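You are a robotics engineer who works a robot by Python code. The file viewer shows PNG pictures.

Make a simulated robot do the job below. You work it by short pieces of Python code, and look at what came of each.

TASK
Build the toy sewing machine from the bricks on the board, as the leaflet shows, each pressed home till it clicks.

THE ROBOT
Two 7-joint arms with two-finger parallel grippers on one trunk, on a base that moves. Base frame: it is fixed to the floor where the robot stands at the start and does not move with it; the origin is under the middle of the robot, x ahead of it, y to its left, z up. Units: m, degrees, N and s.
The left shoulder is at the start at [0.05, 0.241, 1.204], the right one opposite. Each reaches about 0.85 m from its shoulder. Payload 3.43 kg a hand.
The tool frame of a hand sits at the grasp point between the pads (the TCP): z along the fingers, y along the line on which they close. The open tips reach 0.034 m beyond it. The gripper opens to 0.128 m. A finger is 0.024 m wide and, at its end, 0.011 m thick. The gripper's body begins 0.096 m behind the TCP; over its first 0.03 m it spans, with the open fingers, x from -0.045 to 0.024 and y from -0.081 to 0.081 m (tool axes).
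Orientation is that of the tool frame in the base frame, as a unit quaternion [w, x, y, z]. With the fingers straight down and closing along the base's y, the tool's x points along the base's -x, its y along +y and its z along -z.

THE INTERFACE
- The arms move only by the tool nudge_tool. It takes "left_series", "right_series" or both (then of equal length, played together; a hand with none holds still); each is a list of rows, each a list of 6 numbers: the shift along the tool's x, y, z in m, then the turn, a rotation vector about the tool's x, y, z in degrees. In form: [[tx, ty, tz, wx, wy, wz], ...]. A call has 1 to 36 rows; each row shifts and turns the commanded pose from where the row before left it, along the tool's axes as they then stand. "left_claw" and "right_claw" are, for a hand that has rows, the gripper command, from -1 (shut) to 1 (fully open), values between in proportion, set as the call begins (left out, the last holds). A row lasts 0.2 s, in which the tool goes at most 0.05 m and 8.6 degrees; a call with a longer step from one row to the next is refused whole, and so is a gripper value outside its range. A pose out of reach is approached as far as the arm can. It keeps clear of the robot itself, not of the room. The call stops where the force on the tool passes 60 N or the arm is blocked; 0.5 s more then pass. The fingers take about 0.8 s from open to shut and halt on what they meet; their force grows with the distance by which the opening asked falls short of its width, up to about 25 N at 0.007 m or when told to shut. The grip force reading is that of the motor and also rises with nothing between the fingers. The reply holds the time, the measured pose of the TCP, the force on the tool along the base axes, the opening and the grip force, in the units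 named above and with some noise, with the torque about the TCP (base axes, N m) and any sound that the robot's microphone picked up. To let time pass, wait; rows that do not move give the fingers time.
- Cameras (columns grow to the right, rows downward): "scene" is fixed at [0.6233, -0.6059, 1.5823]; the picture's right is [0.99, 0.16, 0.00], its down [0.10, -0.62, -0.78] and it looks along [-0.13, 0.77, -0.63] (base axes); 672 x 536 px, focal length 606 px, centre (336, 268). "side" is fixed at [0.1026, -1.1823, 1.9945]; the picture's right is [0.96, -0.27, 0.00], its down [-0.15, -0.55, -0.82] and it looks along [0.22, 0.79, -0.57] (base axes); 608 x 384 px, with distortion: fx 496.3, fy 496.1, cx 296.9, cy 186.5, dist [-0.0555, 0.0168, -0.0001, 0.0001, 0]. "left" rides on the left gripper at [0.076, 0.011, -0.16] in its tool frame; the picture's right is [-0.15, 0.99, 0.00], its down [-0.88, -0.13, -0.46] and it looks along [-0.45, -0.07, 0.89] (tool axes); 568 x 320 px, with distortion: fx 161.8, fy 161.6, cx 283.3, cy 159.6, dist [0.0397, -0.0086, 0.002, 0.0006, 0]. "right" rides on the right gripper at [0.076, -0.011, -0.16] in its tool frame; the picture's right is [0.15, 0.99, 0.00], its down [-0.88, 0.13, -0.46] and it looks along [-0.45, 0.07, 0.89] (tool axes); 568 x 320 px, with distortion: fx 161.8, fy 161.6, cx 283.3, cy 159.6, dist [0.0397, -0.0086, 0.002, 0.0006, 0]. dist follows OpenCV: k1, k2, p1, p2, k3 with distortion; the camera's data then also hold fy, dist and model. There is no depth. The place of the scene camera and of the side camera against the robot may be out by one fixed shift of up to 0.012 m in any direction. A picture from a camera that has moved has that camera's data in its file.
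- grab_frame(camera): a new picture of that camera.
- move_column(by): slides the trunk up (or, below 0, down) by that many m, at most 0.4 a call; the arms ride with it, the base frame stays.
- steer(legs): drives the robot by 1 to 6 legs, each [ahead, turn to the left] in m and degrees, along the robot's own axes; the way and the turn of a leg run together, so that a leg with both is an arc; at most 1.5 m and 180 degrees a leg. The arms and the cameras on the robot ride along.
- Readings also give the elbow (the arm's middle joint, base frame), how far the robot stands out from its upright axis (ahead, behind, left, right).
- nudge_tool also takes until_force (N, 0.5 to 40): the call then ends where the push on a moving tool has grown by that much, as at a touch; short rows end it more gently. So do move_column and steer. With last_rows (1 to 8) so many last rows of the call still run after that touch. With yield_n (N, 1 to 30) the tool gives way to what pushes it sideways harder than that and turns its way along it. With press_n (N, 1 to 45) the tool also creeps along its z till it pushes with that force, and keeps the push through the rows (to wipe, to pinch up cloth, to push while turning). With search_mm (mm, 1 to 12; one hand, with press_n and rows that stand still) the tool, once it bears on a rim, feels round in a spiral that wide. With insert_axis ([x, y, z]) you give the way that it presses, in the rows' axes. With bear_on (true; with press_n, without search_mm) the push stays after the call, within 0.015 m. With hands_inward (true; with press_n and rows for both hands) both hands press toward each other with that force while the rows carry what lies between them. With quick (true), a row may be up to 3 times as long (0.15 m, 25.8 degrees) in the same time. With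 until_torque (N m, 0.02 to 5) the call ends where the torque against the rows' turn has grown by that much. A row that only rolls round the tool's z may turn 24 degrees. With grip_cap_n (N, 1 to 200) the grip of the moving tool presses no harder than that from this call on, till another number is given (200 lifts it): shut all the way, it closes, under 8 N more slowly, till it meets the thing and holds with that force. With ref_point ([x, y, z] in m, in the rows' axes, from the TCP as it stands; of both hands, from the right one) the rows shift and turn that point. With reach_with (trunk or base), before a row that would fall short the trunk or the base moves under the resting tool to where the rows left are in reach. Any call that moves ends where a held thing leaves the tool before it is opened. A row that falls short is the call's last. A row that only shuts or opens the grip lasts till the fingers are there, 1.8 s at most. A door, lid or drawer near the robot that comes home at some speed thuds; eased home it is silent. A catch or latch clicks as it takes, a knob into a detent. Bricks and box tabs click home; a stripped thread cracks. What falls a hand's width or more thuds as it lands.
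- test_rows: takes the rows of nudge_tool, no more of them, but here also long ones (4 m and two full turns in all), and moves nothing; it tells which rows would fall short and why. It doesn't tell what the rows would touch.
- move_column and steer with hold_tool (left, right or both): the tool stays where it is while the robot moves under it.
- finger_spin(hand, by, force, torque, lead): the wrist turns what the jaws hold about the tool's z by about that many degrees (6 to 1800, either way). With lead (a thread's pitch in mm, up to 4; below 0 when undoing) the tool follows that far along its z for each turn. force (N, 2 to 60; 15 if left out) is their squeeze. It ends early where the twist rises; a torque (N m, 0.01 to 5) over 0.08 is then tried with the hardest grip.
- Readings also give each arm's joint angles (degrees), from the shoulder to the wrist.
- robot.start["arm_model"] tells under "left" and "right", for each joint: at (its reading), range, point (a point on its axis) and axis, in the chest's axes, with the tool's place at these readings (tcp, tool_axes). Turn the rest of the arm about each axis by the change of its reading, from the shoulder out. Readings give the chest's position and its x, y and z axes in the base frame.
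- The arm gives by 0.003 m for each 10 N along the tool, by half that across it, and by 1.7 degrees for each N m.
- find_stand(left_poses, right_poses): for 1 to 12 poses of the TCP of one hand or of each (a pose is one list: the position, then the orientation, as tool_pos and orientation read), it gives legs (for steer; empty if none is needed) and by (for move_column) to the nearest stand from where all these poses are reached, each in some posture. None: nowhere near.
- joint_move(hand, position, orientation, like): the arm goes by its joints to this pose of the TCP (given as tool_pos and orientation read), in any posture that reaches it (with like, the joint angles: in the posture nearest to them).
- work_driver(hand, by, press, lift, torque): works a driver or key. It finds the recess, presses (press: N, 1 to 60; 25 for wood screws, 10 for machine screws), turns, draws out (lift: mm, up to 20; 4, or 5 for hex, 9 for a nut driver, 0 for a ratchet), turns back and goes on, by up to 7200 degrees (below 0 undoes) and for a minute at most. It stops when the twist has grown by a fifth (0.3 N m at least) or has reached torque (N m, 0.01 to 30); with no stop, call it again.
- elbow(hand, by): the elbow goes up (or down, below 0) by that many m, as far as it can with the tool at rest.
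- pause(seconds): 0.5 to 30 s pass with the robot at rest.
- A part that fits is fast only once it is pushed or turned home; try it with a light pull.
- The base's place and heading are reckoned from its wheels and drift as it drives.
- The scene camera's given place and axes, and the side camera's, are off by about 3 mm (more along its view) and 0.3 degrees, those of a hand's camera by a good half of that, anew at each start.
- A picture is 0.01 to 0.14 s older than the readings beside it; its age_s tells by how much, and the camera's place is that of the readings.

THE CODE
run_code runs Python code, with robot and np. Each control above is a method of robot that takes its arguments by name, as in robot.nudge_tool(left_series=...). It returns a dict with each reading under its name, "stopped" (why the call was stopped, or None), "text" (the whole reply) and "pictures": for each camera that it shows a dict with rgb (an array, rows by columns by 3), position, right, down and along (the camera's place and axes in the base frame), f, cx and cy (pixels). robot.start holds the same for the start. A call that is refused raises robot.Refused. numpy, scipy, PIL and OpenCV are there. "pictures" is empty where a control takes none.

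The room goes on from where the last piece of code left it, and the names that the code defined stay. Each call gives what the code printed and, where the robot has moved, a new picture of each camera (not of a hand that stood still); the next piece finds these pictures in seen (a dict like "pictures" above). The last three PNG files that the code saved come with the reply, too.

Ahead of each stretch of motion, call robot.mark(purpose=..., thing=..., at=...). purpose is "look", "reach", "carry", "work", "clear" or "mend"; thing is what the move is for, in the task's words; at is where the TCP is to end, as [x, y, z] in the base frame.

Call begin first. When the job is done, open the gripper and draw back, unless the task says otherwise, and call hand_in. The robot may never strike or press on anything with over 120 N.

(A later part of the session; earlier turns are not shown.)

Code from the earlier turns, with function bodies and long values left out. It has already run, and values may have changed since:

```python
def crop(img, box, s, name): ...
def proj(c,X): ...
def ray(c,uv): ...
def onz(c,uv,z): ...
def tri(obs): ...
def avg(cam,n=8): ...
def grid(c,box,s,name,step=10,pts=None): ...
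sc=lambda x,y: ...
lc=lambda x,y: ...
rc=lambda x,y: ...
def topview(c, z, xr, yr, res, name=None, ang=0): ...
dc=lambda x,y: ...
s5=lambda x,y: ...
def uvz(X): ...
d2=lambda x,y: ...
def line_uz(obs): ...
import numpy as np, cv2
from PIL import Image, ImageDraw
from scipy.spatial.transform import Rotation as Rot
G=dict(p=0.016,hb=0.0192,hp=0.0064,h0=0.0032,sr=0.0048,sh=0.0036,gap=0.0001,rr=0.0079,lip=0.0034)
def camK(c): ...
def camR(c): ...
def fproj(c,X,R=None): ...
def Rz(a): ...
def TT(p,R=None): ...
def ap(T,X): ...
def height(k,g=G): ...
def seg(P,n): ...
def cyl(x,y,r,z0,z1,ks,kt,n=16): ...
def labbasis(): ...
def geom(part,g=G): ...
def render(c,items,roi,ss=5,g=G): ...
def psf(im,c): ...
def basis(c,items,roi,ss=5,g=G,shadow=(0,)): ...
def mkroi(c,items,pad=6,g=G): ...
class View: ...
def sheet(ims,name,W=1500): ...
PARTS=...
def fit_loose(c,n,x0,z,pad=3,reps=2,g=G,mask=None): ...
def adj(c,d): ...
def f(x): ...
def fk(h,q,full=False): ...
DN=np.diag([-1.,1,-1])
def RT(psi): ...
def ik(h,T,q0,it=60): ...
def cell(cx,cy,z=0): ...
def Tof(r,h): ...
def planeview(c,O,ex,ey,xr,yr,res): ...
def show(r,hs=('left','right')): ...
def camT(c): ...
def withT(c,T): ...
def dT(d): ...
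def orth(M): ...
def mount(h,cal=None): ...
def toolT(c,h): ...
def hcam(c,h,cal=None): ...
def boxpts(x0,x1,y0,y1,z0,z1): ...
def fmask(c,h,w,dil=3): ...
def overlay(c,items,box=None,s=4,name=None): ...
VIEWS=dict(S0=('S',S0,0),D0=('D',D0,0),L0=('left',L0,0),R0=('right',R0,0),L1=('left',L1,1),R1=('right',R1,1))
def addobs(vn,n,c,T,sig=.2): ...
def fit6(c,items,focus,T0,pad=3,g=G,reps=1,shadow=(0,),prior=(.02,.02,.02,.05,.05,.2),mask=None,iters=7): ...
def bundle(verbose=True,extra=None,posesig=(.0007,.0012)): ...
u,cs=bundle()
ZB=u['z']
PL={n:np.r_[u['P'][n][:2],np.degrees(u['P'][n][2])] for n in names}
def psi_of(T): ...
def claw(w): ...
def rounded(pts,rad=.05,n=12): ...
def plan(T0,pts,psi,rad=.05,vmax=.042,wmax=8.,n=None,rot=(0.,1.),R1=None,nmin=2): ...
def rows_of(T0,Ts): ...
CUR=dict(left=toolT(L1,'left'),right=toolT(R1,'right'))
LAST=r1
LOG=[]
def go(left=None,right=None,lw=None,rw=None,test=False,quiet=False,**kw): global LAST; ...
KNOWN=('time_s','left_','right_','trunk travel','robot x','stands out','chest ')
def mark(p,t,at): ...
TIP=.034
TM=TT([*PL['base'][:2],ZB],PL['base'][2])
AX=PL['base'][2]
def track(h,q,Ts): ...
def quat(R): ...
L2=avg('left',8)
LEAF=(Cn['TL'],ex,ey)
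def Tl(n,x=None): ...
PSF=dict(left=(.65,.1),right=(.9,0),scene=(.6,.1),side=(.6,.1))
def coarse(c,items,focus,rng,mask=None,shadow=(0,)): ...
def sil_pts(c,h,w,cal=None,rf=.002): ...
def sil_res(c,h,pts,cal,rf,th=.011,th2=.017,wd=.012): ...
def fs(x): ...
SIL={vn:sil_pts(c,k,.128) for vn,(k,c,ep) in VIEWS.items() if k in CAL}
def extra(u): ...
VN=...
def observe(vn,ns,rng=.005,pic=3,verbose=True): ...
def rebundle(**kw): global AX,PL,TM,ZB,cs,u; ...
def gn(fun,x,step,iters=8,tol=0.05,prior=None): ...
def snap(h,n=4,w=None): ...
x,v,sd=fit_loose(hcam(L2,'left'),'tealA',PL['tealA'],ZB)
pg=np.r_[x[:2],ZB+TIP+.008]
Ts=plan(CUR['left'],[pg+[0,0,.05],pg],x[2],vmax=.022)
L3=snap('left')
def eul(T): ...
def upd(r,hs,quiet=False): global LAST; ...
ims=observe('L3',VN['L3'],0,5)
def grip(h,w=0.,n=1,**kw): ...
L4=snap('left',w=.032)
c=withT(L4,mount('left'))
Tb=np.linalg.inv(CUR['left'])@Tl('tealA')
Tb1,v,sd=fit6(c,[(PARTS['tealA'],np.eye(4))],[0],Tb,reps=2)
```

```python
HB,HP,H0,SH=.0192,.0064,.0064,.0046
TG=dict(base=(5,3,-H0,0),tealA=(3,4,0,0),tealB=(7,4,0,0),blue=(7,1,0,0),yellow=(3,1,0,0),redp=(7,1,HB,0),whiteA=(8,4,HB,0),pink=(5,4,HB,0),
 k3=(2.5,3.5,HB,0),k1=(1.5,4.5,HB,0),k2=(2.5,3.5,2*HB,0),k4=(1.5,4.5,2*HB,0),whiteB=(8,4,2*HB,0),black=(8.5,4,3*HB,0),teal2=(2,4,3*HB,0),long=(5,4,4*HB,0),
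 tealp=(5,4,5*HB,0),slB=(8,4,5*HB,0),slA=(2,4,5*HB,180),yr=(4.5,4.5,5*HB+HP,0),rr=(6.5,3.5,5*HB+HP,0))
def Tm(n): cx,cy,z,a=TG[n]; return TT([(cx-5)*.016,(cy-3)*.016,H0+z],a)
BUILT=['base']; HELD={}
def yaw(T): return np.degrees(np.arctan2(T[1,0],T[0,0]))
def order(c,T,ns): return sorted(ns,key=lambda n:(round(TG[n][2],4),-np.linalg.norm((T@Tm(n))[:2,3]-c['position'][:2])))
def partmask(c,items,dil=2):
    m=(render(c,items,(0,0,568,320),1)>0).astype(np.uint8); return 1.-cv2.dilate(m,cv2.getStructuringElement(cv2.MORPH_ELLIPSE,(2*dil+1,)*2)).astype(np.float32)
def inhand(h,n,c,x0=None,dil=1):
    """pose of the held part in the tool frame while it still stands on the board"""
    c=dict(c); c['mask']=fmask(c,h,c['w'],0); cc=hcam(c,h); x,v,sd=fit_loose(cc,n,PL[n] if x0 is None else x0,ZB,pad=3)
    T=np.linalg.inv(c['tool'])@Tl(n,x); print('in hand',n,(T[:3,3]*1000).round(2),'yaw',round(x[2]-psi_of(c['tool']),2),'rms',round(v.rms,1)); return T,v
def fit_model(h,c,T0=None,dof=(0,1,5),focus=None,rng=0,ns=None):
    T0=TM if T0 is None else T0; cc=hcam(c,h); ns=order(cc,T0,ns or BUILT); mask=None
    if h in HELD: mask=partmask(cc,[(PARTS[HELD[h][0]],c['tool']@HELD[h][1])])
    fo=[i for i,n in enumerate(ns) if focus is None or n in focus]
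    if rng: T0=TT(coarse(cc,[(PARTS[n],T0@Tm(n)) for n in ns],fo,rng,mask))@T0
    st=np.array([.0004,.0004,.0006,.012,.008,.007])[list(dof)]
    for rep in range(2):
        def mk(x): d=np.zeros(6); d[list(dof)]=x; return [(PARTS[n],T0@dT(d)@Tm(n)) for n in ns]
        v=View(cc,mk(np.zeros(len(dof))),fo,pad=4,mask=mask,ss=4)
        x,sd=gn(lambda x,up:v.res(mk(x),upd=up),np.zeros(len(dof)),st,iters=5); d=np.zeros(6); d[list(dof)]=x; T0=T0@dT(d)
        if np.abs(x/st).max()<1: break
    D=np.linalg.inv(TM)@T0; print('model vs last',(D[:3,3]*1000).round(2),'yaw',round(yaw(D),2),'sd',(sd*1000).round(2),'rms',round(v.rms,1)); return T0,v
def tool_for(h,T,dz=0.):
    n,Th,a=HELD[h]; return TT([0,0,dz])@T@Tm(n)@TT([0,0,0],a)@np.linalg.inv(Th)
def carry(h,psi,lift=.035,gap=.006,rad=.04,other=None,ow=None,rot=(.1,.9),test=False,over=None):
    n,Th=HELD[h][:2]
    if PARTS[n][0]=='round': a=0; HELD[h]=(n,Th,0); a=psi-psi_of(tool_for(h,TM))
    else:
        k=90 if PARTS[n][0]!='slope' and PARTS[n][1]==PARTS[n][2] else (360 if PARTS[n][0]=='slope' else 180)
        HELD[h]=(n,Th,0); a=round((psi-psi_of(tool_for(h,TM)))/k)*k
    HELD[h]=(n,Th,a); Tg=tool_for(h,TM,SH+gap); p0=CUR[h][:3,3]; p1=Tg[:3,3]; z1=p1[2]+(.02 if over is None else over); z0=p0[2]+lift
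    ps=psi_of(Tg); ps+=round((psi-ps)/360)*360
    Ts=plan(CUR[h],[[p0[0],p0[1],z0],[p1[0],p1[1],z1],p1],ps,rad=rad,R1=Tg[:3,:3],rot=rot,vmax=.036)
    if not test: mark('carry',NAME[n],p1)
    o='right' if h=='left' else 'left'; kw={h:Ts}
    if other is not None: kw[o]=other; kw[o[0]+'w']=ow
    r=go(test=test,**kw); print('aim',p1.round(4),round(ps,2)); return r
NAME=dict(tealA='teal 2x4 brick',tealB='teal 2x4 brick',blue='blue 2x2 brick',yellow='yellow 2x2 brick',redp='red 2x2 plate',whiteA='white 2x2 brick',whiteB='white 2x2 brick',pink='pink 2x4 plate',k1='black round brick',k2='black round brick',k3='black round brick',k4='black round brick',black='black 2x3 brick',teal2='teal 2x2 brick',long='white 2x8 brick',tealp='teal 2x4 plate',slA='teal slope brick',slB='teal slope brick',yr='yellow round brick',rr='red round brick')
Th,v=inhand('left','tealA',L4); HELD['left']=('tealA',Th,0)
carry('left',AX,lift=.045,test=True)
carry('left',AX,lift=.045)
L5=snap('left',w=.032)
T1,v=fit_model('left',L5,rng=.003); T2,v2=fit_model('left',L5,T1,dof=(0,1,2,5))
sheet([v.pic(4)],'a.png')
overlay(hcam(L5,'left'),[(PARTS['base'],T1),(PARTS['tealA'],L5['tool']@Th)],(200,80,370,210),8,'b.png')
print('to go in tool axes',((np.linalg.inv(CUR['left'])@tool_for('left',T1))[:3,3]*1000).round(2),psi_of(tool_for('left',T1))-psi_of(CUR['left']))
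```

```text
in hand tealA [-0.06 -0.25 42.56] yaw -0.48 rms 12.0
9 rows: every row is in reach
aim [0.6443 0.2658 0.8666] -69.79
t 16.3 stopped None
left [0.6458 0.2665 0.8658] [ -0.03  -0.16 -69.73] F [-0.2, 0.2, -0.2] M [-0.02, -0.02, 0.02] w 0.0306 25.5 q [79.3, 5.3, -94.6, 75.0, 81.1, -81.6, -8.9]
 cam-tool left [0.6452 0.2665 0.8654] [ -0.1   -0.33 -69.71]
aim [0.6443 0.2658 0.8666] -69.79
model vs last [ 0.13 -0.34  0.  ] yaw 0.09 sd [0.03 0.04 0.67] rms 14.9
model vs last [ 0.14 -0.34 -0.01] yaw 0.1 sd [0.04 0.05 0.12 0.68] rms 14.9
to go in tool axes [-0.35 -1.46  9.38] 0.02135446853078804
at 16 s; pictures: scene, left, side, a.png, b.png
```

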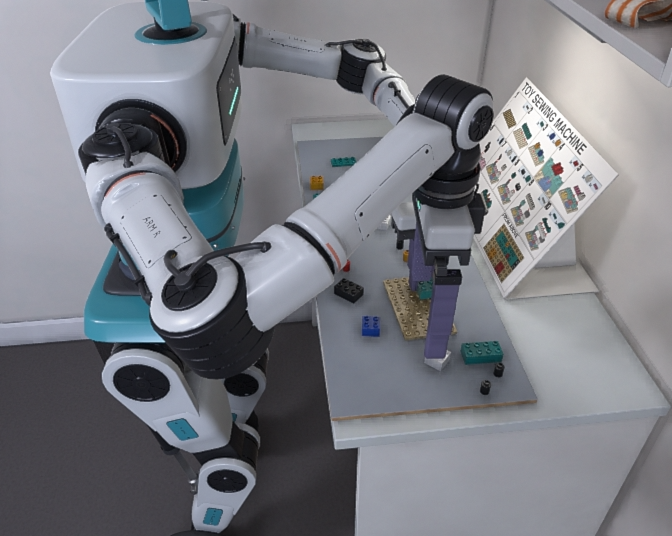

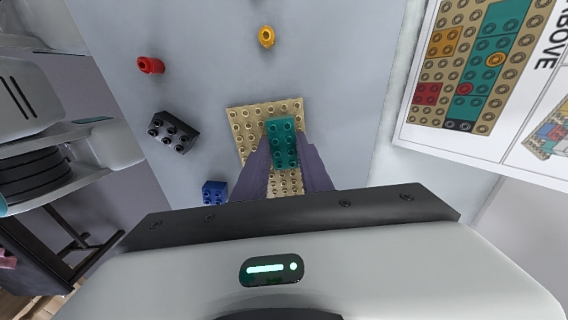

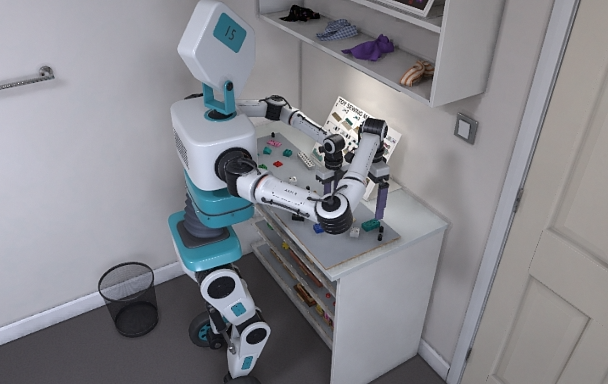

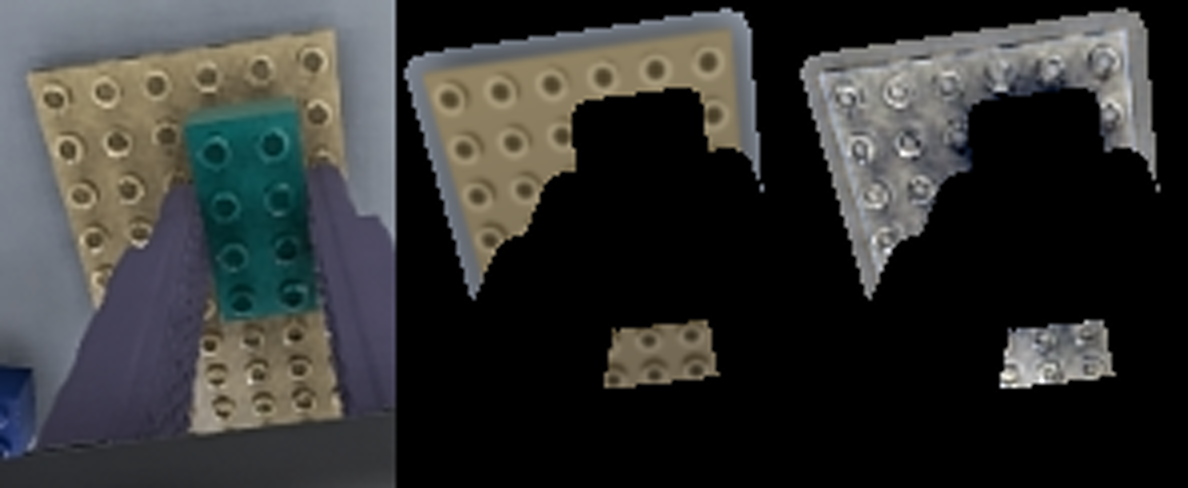

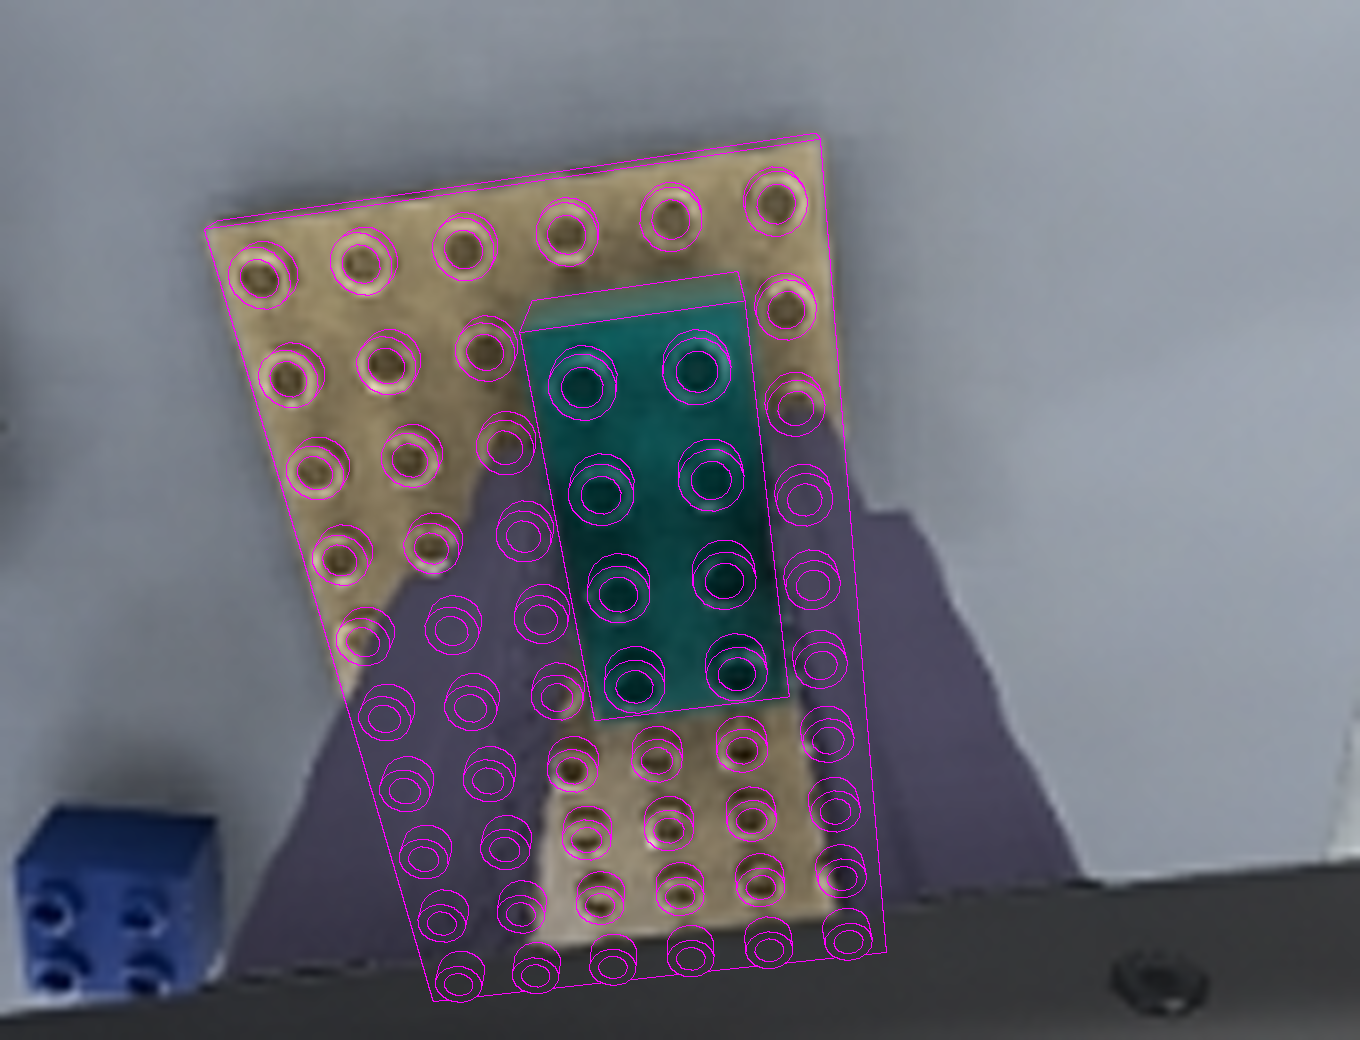

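```python
Image.fromarray(planeview(L5,*LEAF,(.23,.42),(.19,.31),.0002)).save('c.png')
def lower(h,T,f=5,beyond=.001,step=.0016):
    Tg=tool_for(h,T); d=CUR[h][2,3]-Tg[2,3]; z1=min(d-.0005,max(SH+.002,d-.004)); zs=[z1]+list(np.linspace(z1,-beyond,int(np.ceil((z1+beyond)/step))+1)[1:])
    mark('work',NAME[HELD[h][0]],Tg[:3,3]); r=go(**{h:[TT([0,0,z])@Tg for z in zs]},until_force=f); left(h,T); return r
def left(h,T):
    D=np.linalg.inv(CUR[h])@tool_for(h,T); print(' left to go (tool axes, mm)',(D[:3,3]*1000).round(2),'turn',np.degrees(Rot.from_matrix(D[:3,:3]).as_rotvec()).round(2))
r=lower('left',T1)
L6=snap('left',w=.032)
T3,v=fit_model('left',L6,T1); left('left',T3)
overlay(hcam(L6,'left'),[(PARTS['base'],T3),(PARTS['tealA'],L6['tool']@Th)],(200,80,370,210),8,'b.png')
```

```text
t 18.2 stopped stopped in row 6 (left hand): the force on the tool changed by as much as was asked; the commanded pose now lies on the row's line, as far along as the tool got
left [0.6434 0.2658 0.8589] [  0.12   0.23 -69.8 ] F [-0.1, 1.6, 0.2] M [0.0, 0.0, -0.04] w 0.0306 25.0 q [78.6, 4.8, -95.0, 74.7, 80.5, -81.5, -8.5]
 cam-tool left [0.6433 0.2658 0.8594] [  0.06   0.2  -69.83]
 >> ["stopped in row 6 (left hand): the force on the tool changed by as much as was asked; the commanded pose now lies on the row's line, as far along as the tool got"]
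 left to go (tool axes, mm) [-0.46  0.61  3.43] turn [-0.12 -0.22 -0.14]
model vs last [ 0.39 -0.2   0.  ] yaw -0.07 sd [0.03 0.05 0.75] rms 15.6
 left to go (tool axes, mm) [-0.76  0.83  3.43] turn [-0.12 -0.22  0.03]
at 18 s; pictures: scene, left, side, c.png, b.png
```

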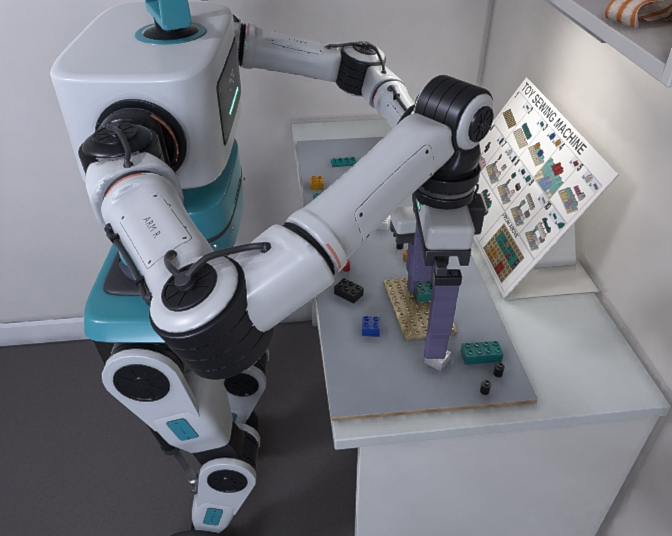

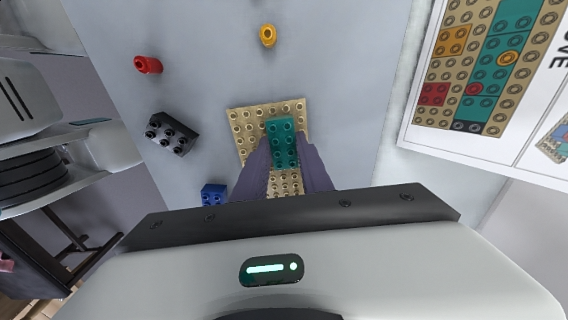

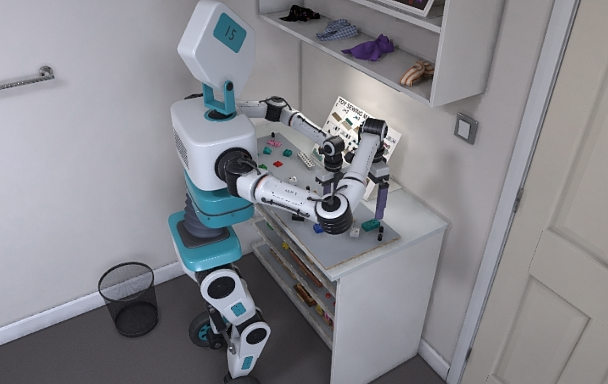

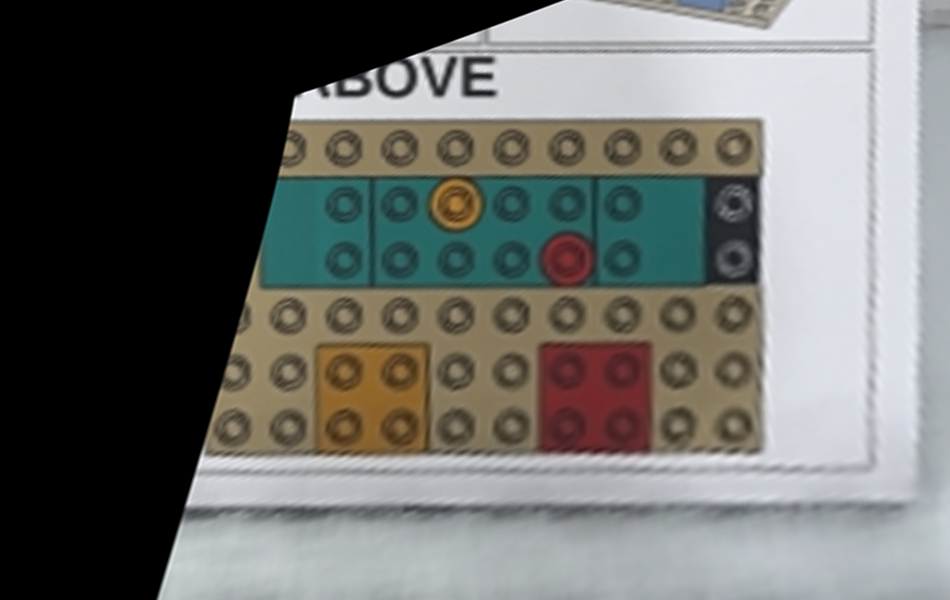

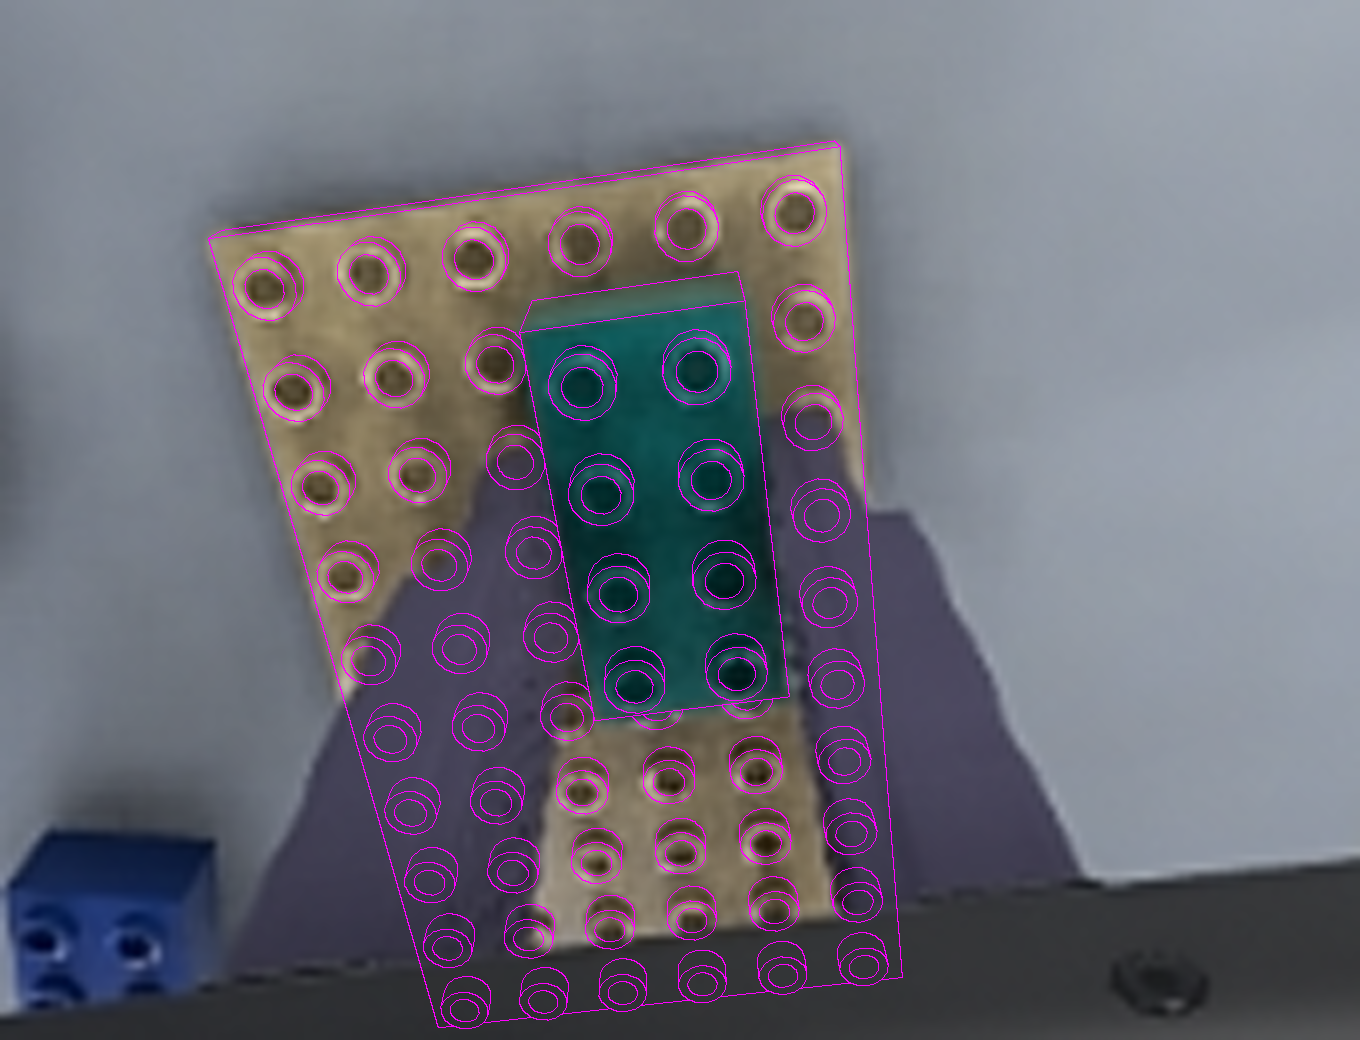

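```python
def press(h,f=30,s=2,n=2):
    kw=dict(search_mm=s) if s else {}
    r=robot.nudge_tool(**{h+'_series':[[0.]*6]*n},press_n=f,**kw); upd(r,[h]); return r
r=press('left',30,2)
print([k for k in r if not k.startswith(KNOWN)])
L7=snap('left',w=.032)
T4,v=fit_model('left',L7,T3); left('left',T4)
overlay(hcam(L7,'left'),[(PARTS['base'],T4),(PARTS['tealA'],T4@Tm('tealA'))],(200,80,370,210),8,'b.png')
```

```text
t 35.1 stopped None
left [0.646  0.265  0.8585] [  0.73  -0.05 -69.06] F [0.3, 1.7, 15.4] M [0.1, 0.07, -0.24] w 0.0306 24.9 q [76.5, 4.6, -92.4, 74.4, 77.3, -83.1, -8.1]
 cam-tool left [0.6449 0.2641 0.8577] [  0.63  -0.01 -69.11]
 >> ['the left tool went since the first touch: [0.0011, -0.0015, -0.0013]']
['stopped', 'text', "left joints allow a turn about the tool's z of", 'the left tool went since the first touch', 'pictures']
model vs last [1.49 0.8  0.  ] yaw 0.67 sd [0.03 0.04 0.7 ] rms 15.2
 left to go (tool axes, mm) [0.49 0.43 1.71] turn [ 0.46 -0.01  0.01]
at 35 s; pictures: scene, side, b.png
```

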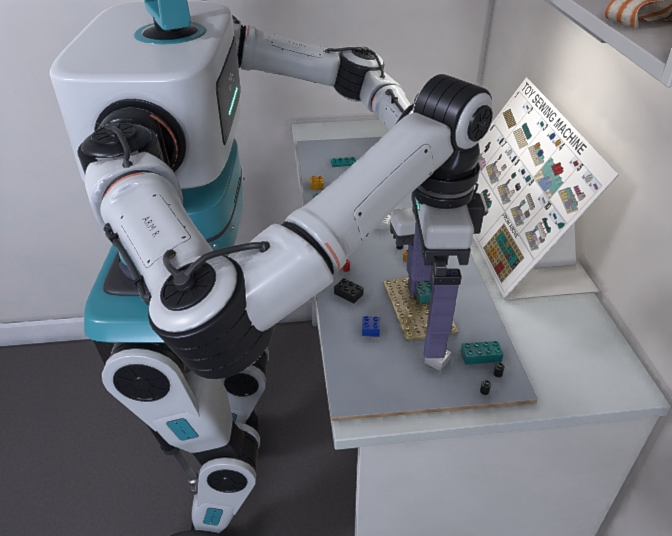

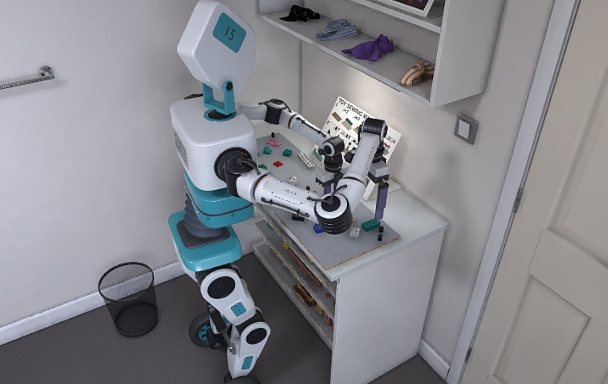

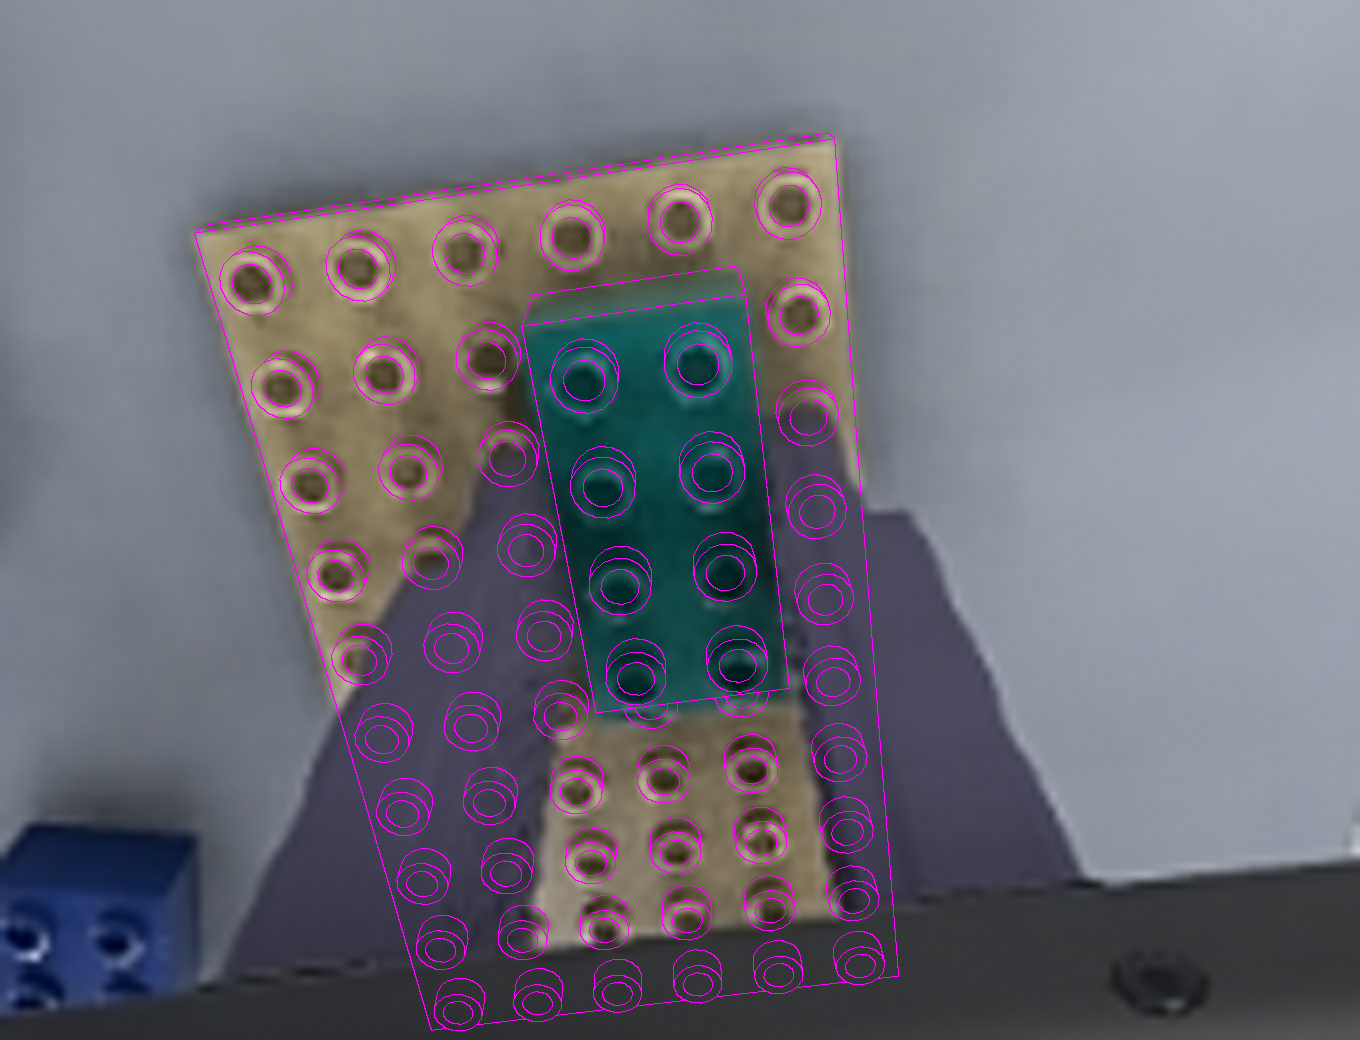

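```python
mark('work',NAME['tealA'],tool_for('left',T4)[:3,3])
r=press('left',32,0,4)
L8=snap('left',w=.032)
T5,v=fit_model('left',L8,T4); left('left',T5)
overlay(hcam(L8,'left'),[(PARTS['base'],T5),(PARTS['tealA'],T5@Tm('tealA'))],(200,80,370,210),8,'b.png')
```

```text
t 36.1 stopped None
left [0.6461 0.2637 0.8549] [  0.67   0.04 -69.06] F [-2.2, 4.0, 31.1] M [0.07, 0.28, -0.22] w 0.0305 25.0 q [76.0, 4.4, -92.4, 73.7, 77.1, -82.9, -8.5]
 cam-tool left [0.6435 0.2635 0.8555] [  0.53  -0.08 -69.07]
 >> ['heard: click']
model vs last [ 1.92 -0.99  0.  ] yaw 0.72 sd [0.03 0.05 0.79] rms 15.8
 left to go (tool axes, mm) [ 0.23  0.22 -0.48] turn [ 0.35  0.06 -0.01]
at 36 s; pictures: scene, left, side, b.png
```

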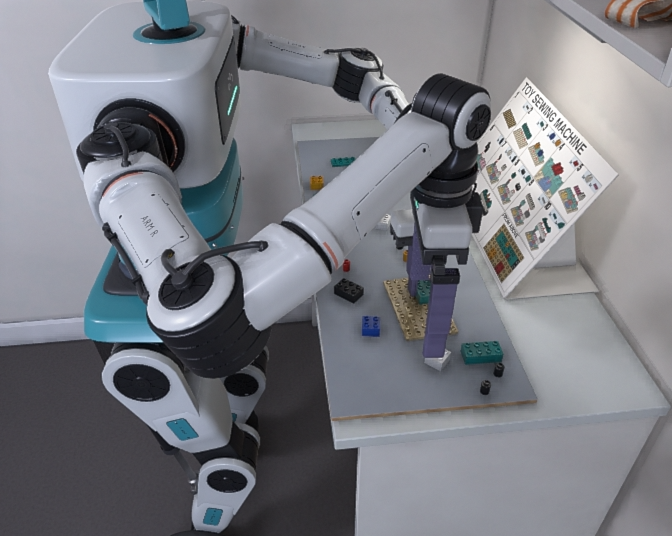

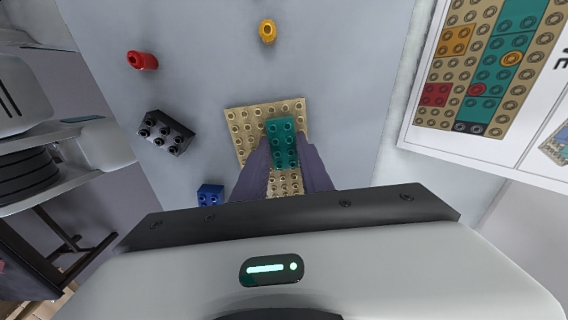

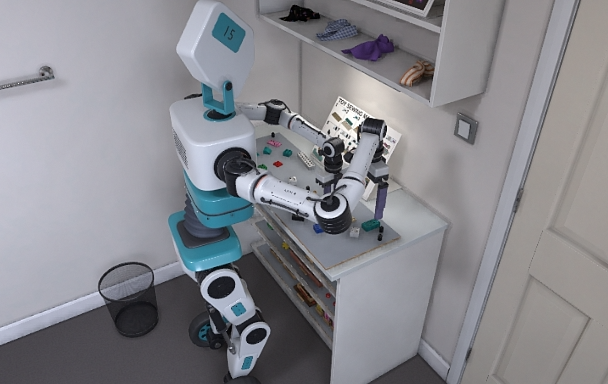

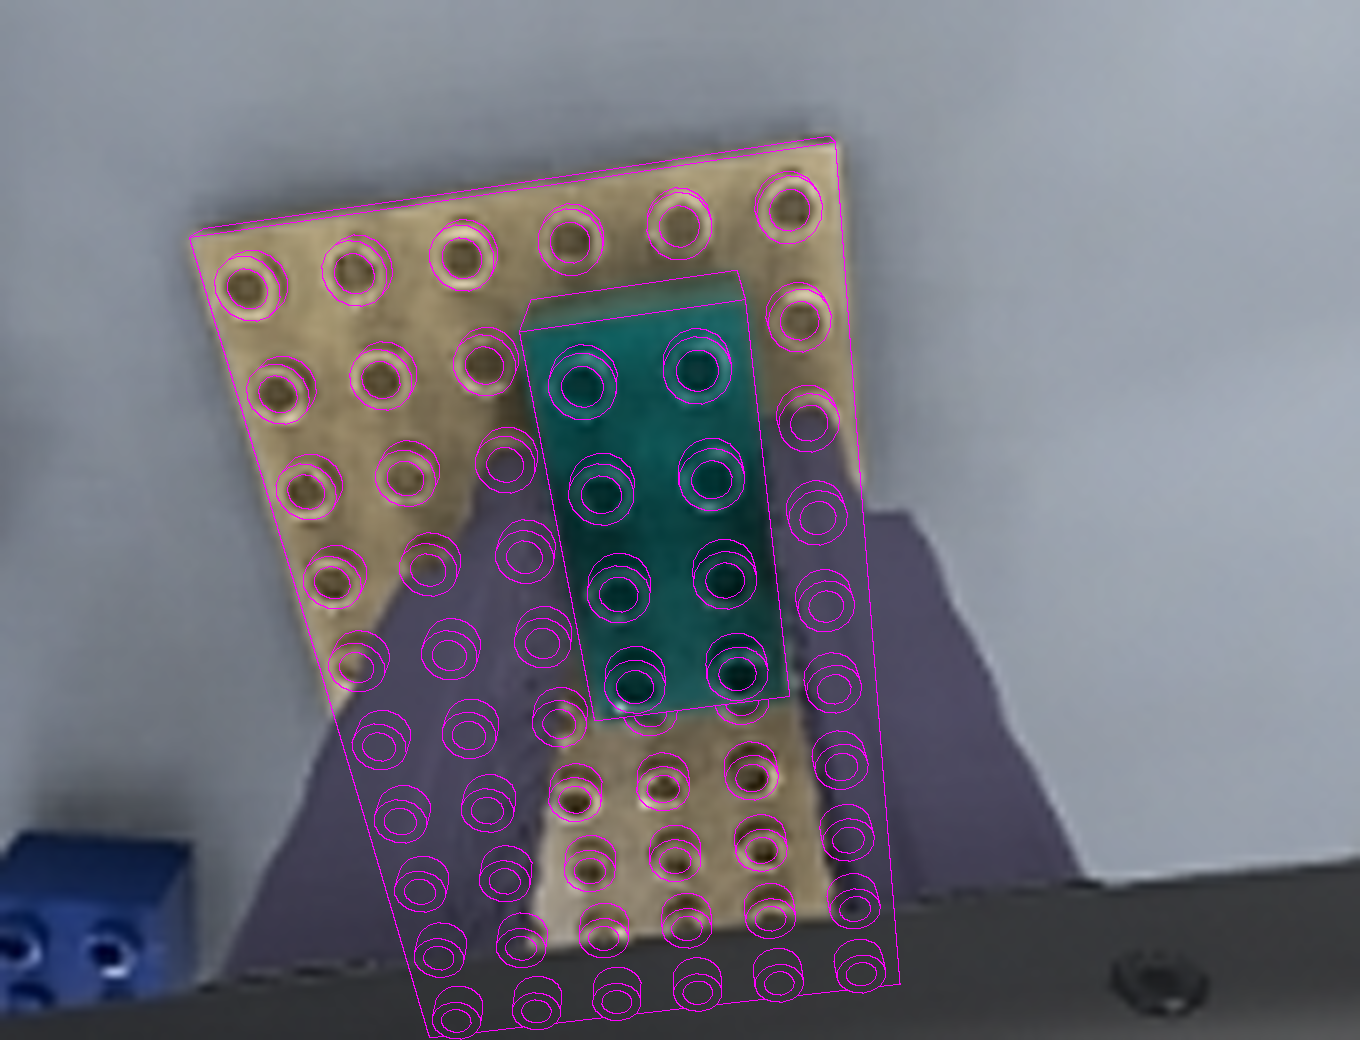

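```python
r=robot.pause(seconds=0.5); upd(r,['left']); print(r['chest position'],r['robot x, y, heading'],r['chest axes']); left('left',T5)
for l in LOG[-6:]: print(l['time_s'],l['chest position'],l['robot x, y, heading'],l['chest axes'][2],l['trunk travel left (down, up)'])
```

```text
t 36.6 stopped None
left [0.6461 0.2637 0.8549] [  0.67   0.04 -69.06] F [-2.9, 4.5, 30.5] M [0.07, 0.23, -0.22] w 0.0305 25.6 q [76.1, 4.4, -92.4, 73.7, 77.1, -82.9, -8.5]
 cam-tool left [0.6434 0.2634 0.8555] [  0.51  -0.08 -69.05]
[0.1751, 0.2107, 1.2065] [0.1741, 0.2107, 9.8] [[0.9854, 0.1705, 0.0026], [-0.1705, 0.9854, -0.0005], [-0.0026, 0.0001, 1.0]]
 left to go (tool axes, mm) [ 0.23  0.23 -0.48] turn [0.34 0.06 0.01]
14.1 [0.176, 0.2124, 1.2026] [0.1741, 0.2107, 9.8] [0.0, 0.0, 1.0] [-0.375, 0.026]
16.3 [0.1772, 0.2124, 1.2065] [0.1741, 0.2107, 9.8] [0.0001, 0.0, 1.0] [-0.375, 0.026]
18.2 [0.177, 0.2124, 1.2064] [0.1741, 0.2107, 9.8] [-0.0001, 0.0, 1.0] [-0.378, 0.023]
35.1 [0.1769, 0.2113, 1.2056] [0.1741, 0.2107, 9.8] [-0.0013, -0.0001, 1.0] [-0.378, 0.023]
36.1 [0.175, 0.2107, 1.2066] [0.1741, 0.2107, 9.8] [-0.0027, 0.0, 1.0] [-0.378, 0.023]
36.6 [0.1751, 0.2107, 1.2065] [0.1741, 0.2107, 9.8] [-0.0026, 0.0001, 1.0] [-0.378, 0.023]
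at 37 s; pictures: scene, side
```

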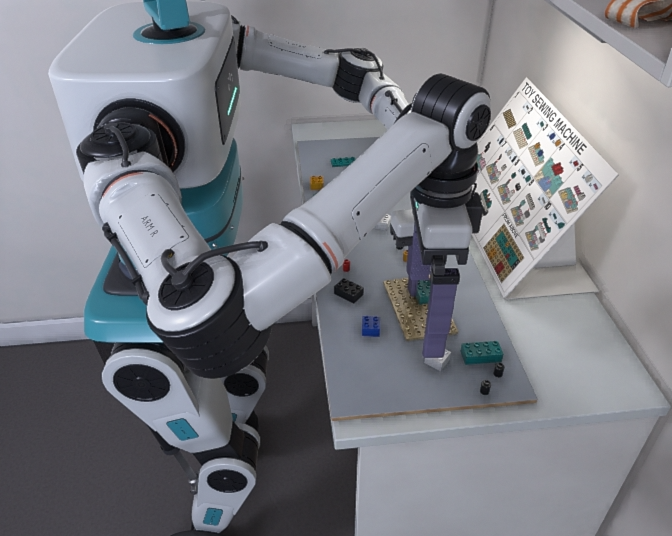

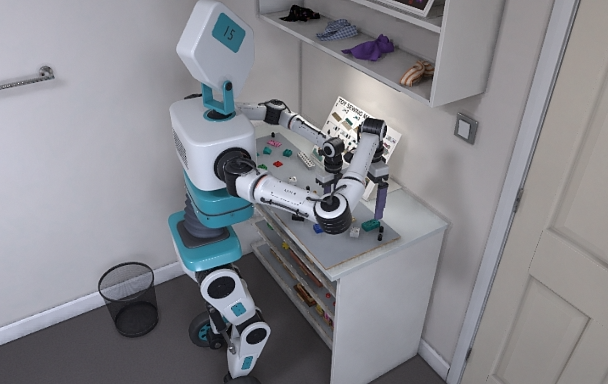

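```python
mark('clear',NAME['tealA'],CUR['left'][:3,3])
r=press('left',2,0,2); left('left',T5)
```

```text
t 37.3 stopped None
left [0.646  0.2637 0.8549] [  0.48  -0.09 -68.97] F [1.6, 0.0, 4.4] M [-0.01, 0.03, -0.06] w 0.0305 24.6 q [76.1, 4.7, -92.2, 74.5, 77.0, -83.1, -7.8]
 cam-tool left [0.6433 0.2635 0.8555] [  0.5   -0.08 -68.89]
 left to go (tool axes, mm) [ 0.14  0.34 -0.47] turn [0.32 0.06 0.17]
at 37 s; pictures: scene, side
```

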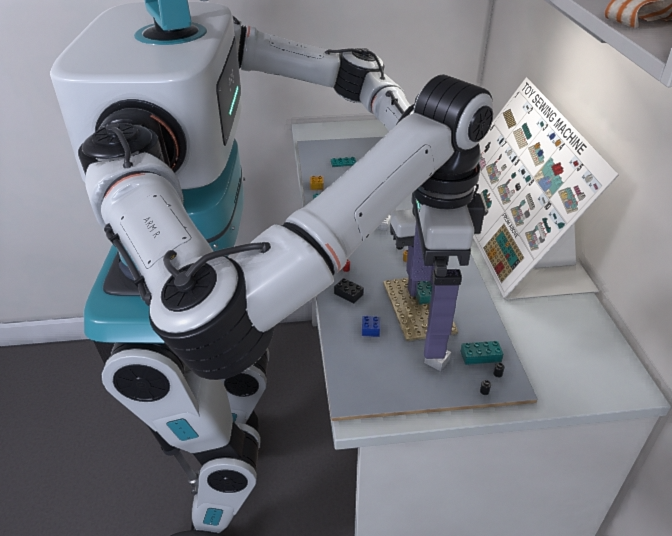

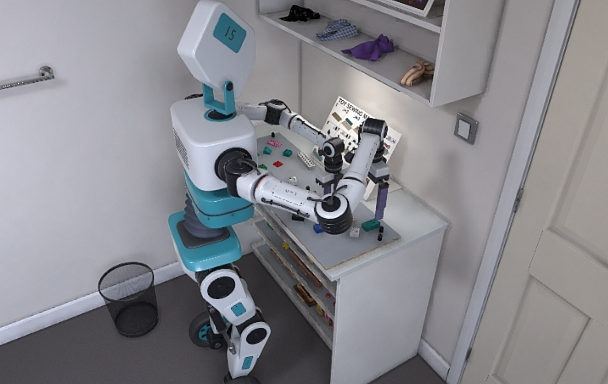

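```python
def release(h,w,T):
    global TM,AX
    n=HELD[h][0]; r=robot.nudge_tool(**{h+'_series':[[0.]*6],h+'_claw':claw(w)}); upd(r,[h]); del HELD[h]; BUILT.append(n); TM=T.copy(); AX=yaw(TM)
def hover_pose(n,psi,offx=0.,tip=.036):
    # offx: where the part is to sit along the tool's x
    return np.r_[PL[n][:2],ZB+TIP+tip]-RT(psi)@[offx,0,0]
def to_hover(h,n,psi,offx=0.,tip=.036,up=.04,over=.025,N=None,rot=(.15,.95),rad=.05,via=()):
    p0=CUR[h][:3,3]; p=hover_pose(n,psi,offx,tip); pts=([p0+[0,0,up]] if up else [])+list(via)+[p+[0,0,over],p]
    return plan(CUR[h],pts,psi,rad=rad,n=N,rot=rot)
release('left',.044,T5)
TL=to_hover('left','yellow',PL['yellow'][2],up=.045); TR=to_hover('right','tealB',PL['tealB'][2],offx=-.005,up=0,over=.07,N=len(TL),rad=.1)
t=go(TL,TR,test=True)
if 'every row' in t:
    mark('reach',NAME['tealB'],TR[-1][:3,3]); go(TL,TR,lw=.046,rw=.042); print(TL[-1][:3,3],TR[-1][:3,3])
```

```text
t 38.5 stopped None
left [0.646  0.264  0.8554] [  0.57  -0.02 -68.97] F [0.5, -0.1, 0.5] M [-0.01, -0.04, 0.0] w 0.0446 0.1 q [76.1, 4.7, -92.2, 74.5, 76.9, -83.1, -7.8]
 cam-tool left [0.6434 0.2638 0.856 ] [  0.51  -0.05 -68.86]
15 rows: every row is in reach
t 41.9 stopped None
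left [0.3746 0.6223 0.8763] [ 0.25  0.2  11.71] F [0.1, -0.5, 0.1] M [-0.01, 0.0, 0.0] w 0.0457 0.0 q [66.3, 94.7, -89.5, 135.6, 74.4, -72.9, 45.2]
right [0.7466 0.1224 0.8785] [-0.23  0.03 14.48] F [0.7, 0.1, -0.4] M [-0.01, -0.03, -0.02] w 0.0419 0.0 q [75.9, 30.2, -83.6, 75.2, -101.5, 86.3, -140.0]
 cam-tool left [0.3739 0.6213 0.8752] [ 0.27  0.17 11.69]
 cam-tool right [0.7477 0.1242 0.8768] [-0.05  0.11 14.39]
[0.37387752 0.61945986 0.87702442] [0.7474858  0.12162945 0.87702442]
at 42 s; pictures: scene, right, left, side
```

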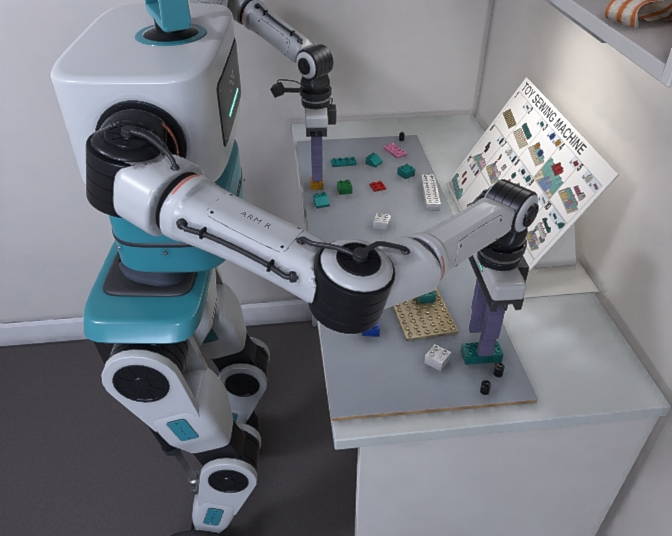

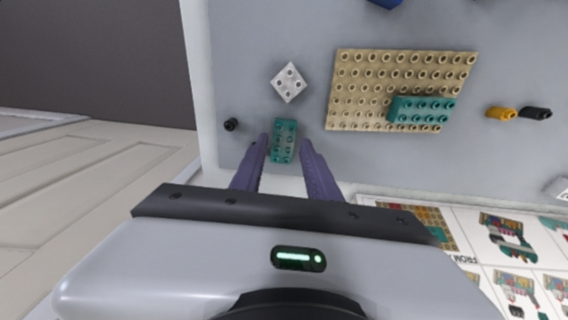

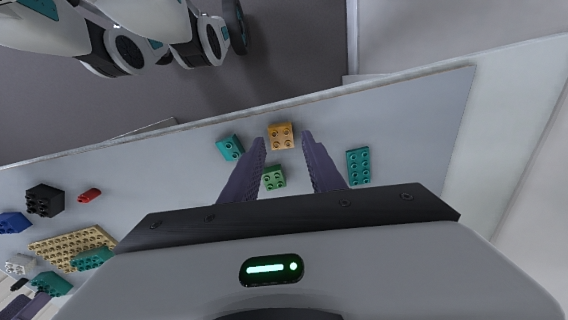

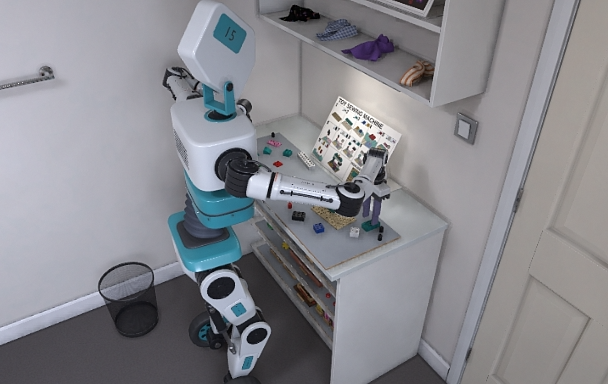

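```python
R2=snap('right',6); L9=snap('left')
VIEWS['R2']=('right',R2,1); cs['R2']=hcam(R2,'right'); VN['R2']=['tealB','whiteA','k2','yr','k3']; SIL['R2']=sil_pts(R2,'right',.042)
VIEWS['L9']=('left',L9,1); cs['L9']=hcam(L9,'left'); VN['L9']=['yellow','slB','tealp','green','rr','black']; SIL['L9']=sil_pts(L9,'left',.046)
ims=observe('R2',VN['R2'],.004,4)+observe('L9',VN['L9'],.004,4); rebundle(); TM=T5.copy(); AX=yaw(TM); sheet(ims,'a.png')
T6,v=fit_model('right',R2,rng=.003,dof=(0,1,2,5))
def locate(h,n,c,rng=.003):
    cc=hcam(c,h); x0=PL[n]+coarse(cc,[(PARTS[n],Tl(n))],[0],rng); x,v,sd=fit_loose(cc,n,x0,ZB); print('located',n,x.round(4),'vs',((x-PL[n])*[1e3,1e3,1]).round(1),'rms',round(v.rms,1)); return x,v
x,v=locate('right','tealB',R2)
print('k1 in brick frame',ap(np.linalg.inv(Tl('tealB')),[*PL['k1'][:2],ZB])*1000)
overlay(hcam(R2,'right'),[(PARTS['tealB'],Tl('tealB',x)),(PARTS['base'],T6),(PARTS['tealA'],T6@Tm('tealA'))],(210,30,490,190),5,'b.png')
```

```text
R2 tealB [2.  2.4 0.2] 7.9; R2 whiteA [ 2.1  1.8 -0.5] 9.5; R2 k2 [ 1.3  1.9 -0. ] 4.3; R2 yr [ 2.  -0.7 -0. ] 12.8; R2 k3 [ 2.1 -0.8  0. ] 9.1; 
L9 yellow [-0.3 -0.5  0.4] 13.1; L9 slB [-0.9 -0.7 -0.5] 6.8; L9 tealp [-0.2 -1.2  0.1] 7.9; L9 green [-0.3 -0.6  1.1] 11.6; L9 rr [-2.2  1.   0. ] 8.9; L9 black [-3.1  2.7 -0.4] 8.2; 
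rms 0.56 max 5.2
z 806.81 +- 0.67
sc -1.36 +- 2.07
sh [-1.9  -1.94 -7.45] +- [3.92 3.32 3.89]
S [-3.38 -1.98 -1.53 -0.07  0.11 -4.89] +- [3.66 3.17 3.57 1.15 1.72 1.6 ]
D [ 2.54  1.29 -0.51 -0.76 -1.74  4.11] +- [3.88 3.36 3.68 1.84 3.07 2.06]
left [-3.37 -0.34  3.77 -0.95 -3.02 -1.74] +- [0.23 0.23 0.52 1.06 1.51 1.21]
right [ 0.46 -1.25 -2.02 -2.78 -1.97 -0.24] +- [0.27 0.25 0.7  1.24 1.7  1.18]
drift [ 3.62 -6.    5.4 ] +- [0.94 0.99 1.5 ]
L0 [-0.27 -0.03  0.34  0.26 -0.06 -0.04]
R0 [ 0.24  0.04  0.14  2.12  0.06 -0.53]
L1 [ 0.29 -0.05 -0.15 -0.12  0.78 -0.39]
R1 [-0.06  0.4  -0.2  -0.39 -0.3  -0.27]
L2 [-0.51  0.19  0.12 -0.27 -0.32  0.19]
L3 [ 0.45  0.73  0.83 -0.26 -0.    0.21]
R2 [ 1.63 -0.85 -0.6  -0.59  0.37  0.31]
L9 [-0.27  0.5  -0.47  1.84 -0.12 -1.51]
model vs last [-2.52  4.13 -1.75] yaw 0.53 sd [0.04 0.01 0.05 0.26] rms 14.5
located tealB [ 0.7547  0.1253 14.4374] vs [1.5 1.4 0.1] rms 7.9
k1 in brick frame [ 17.52863373 -40.21109314   0.        ]
at 42 s; pictures: a.png, b.png
```

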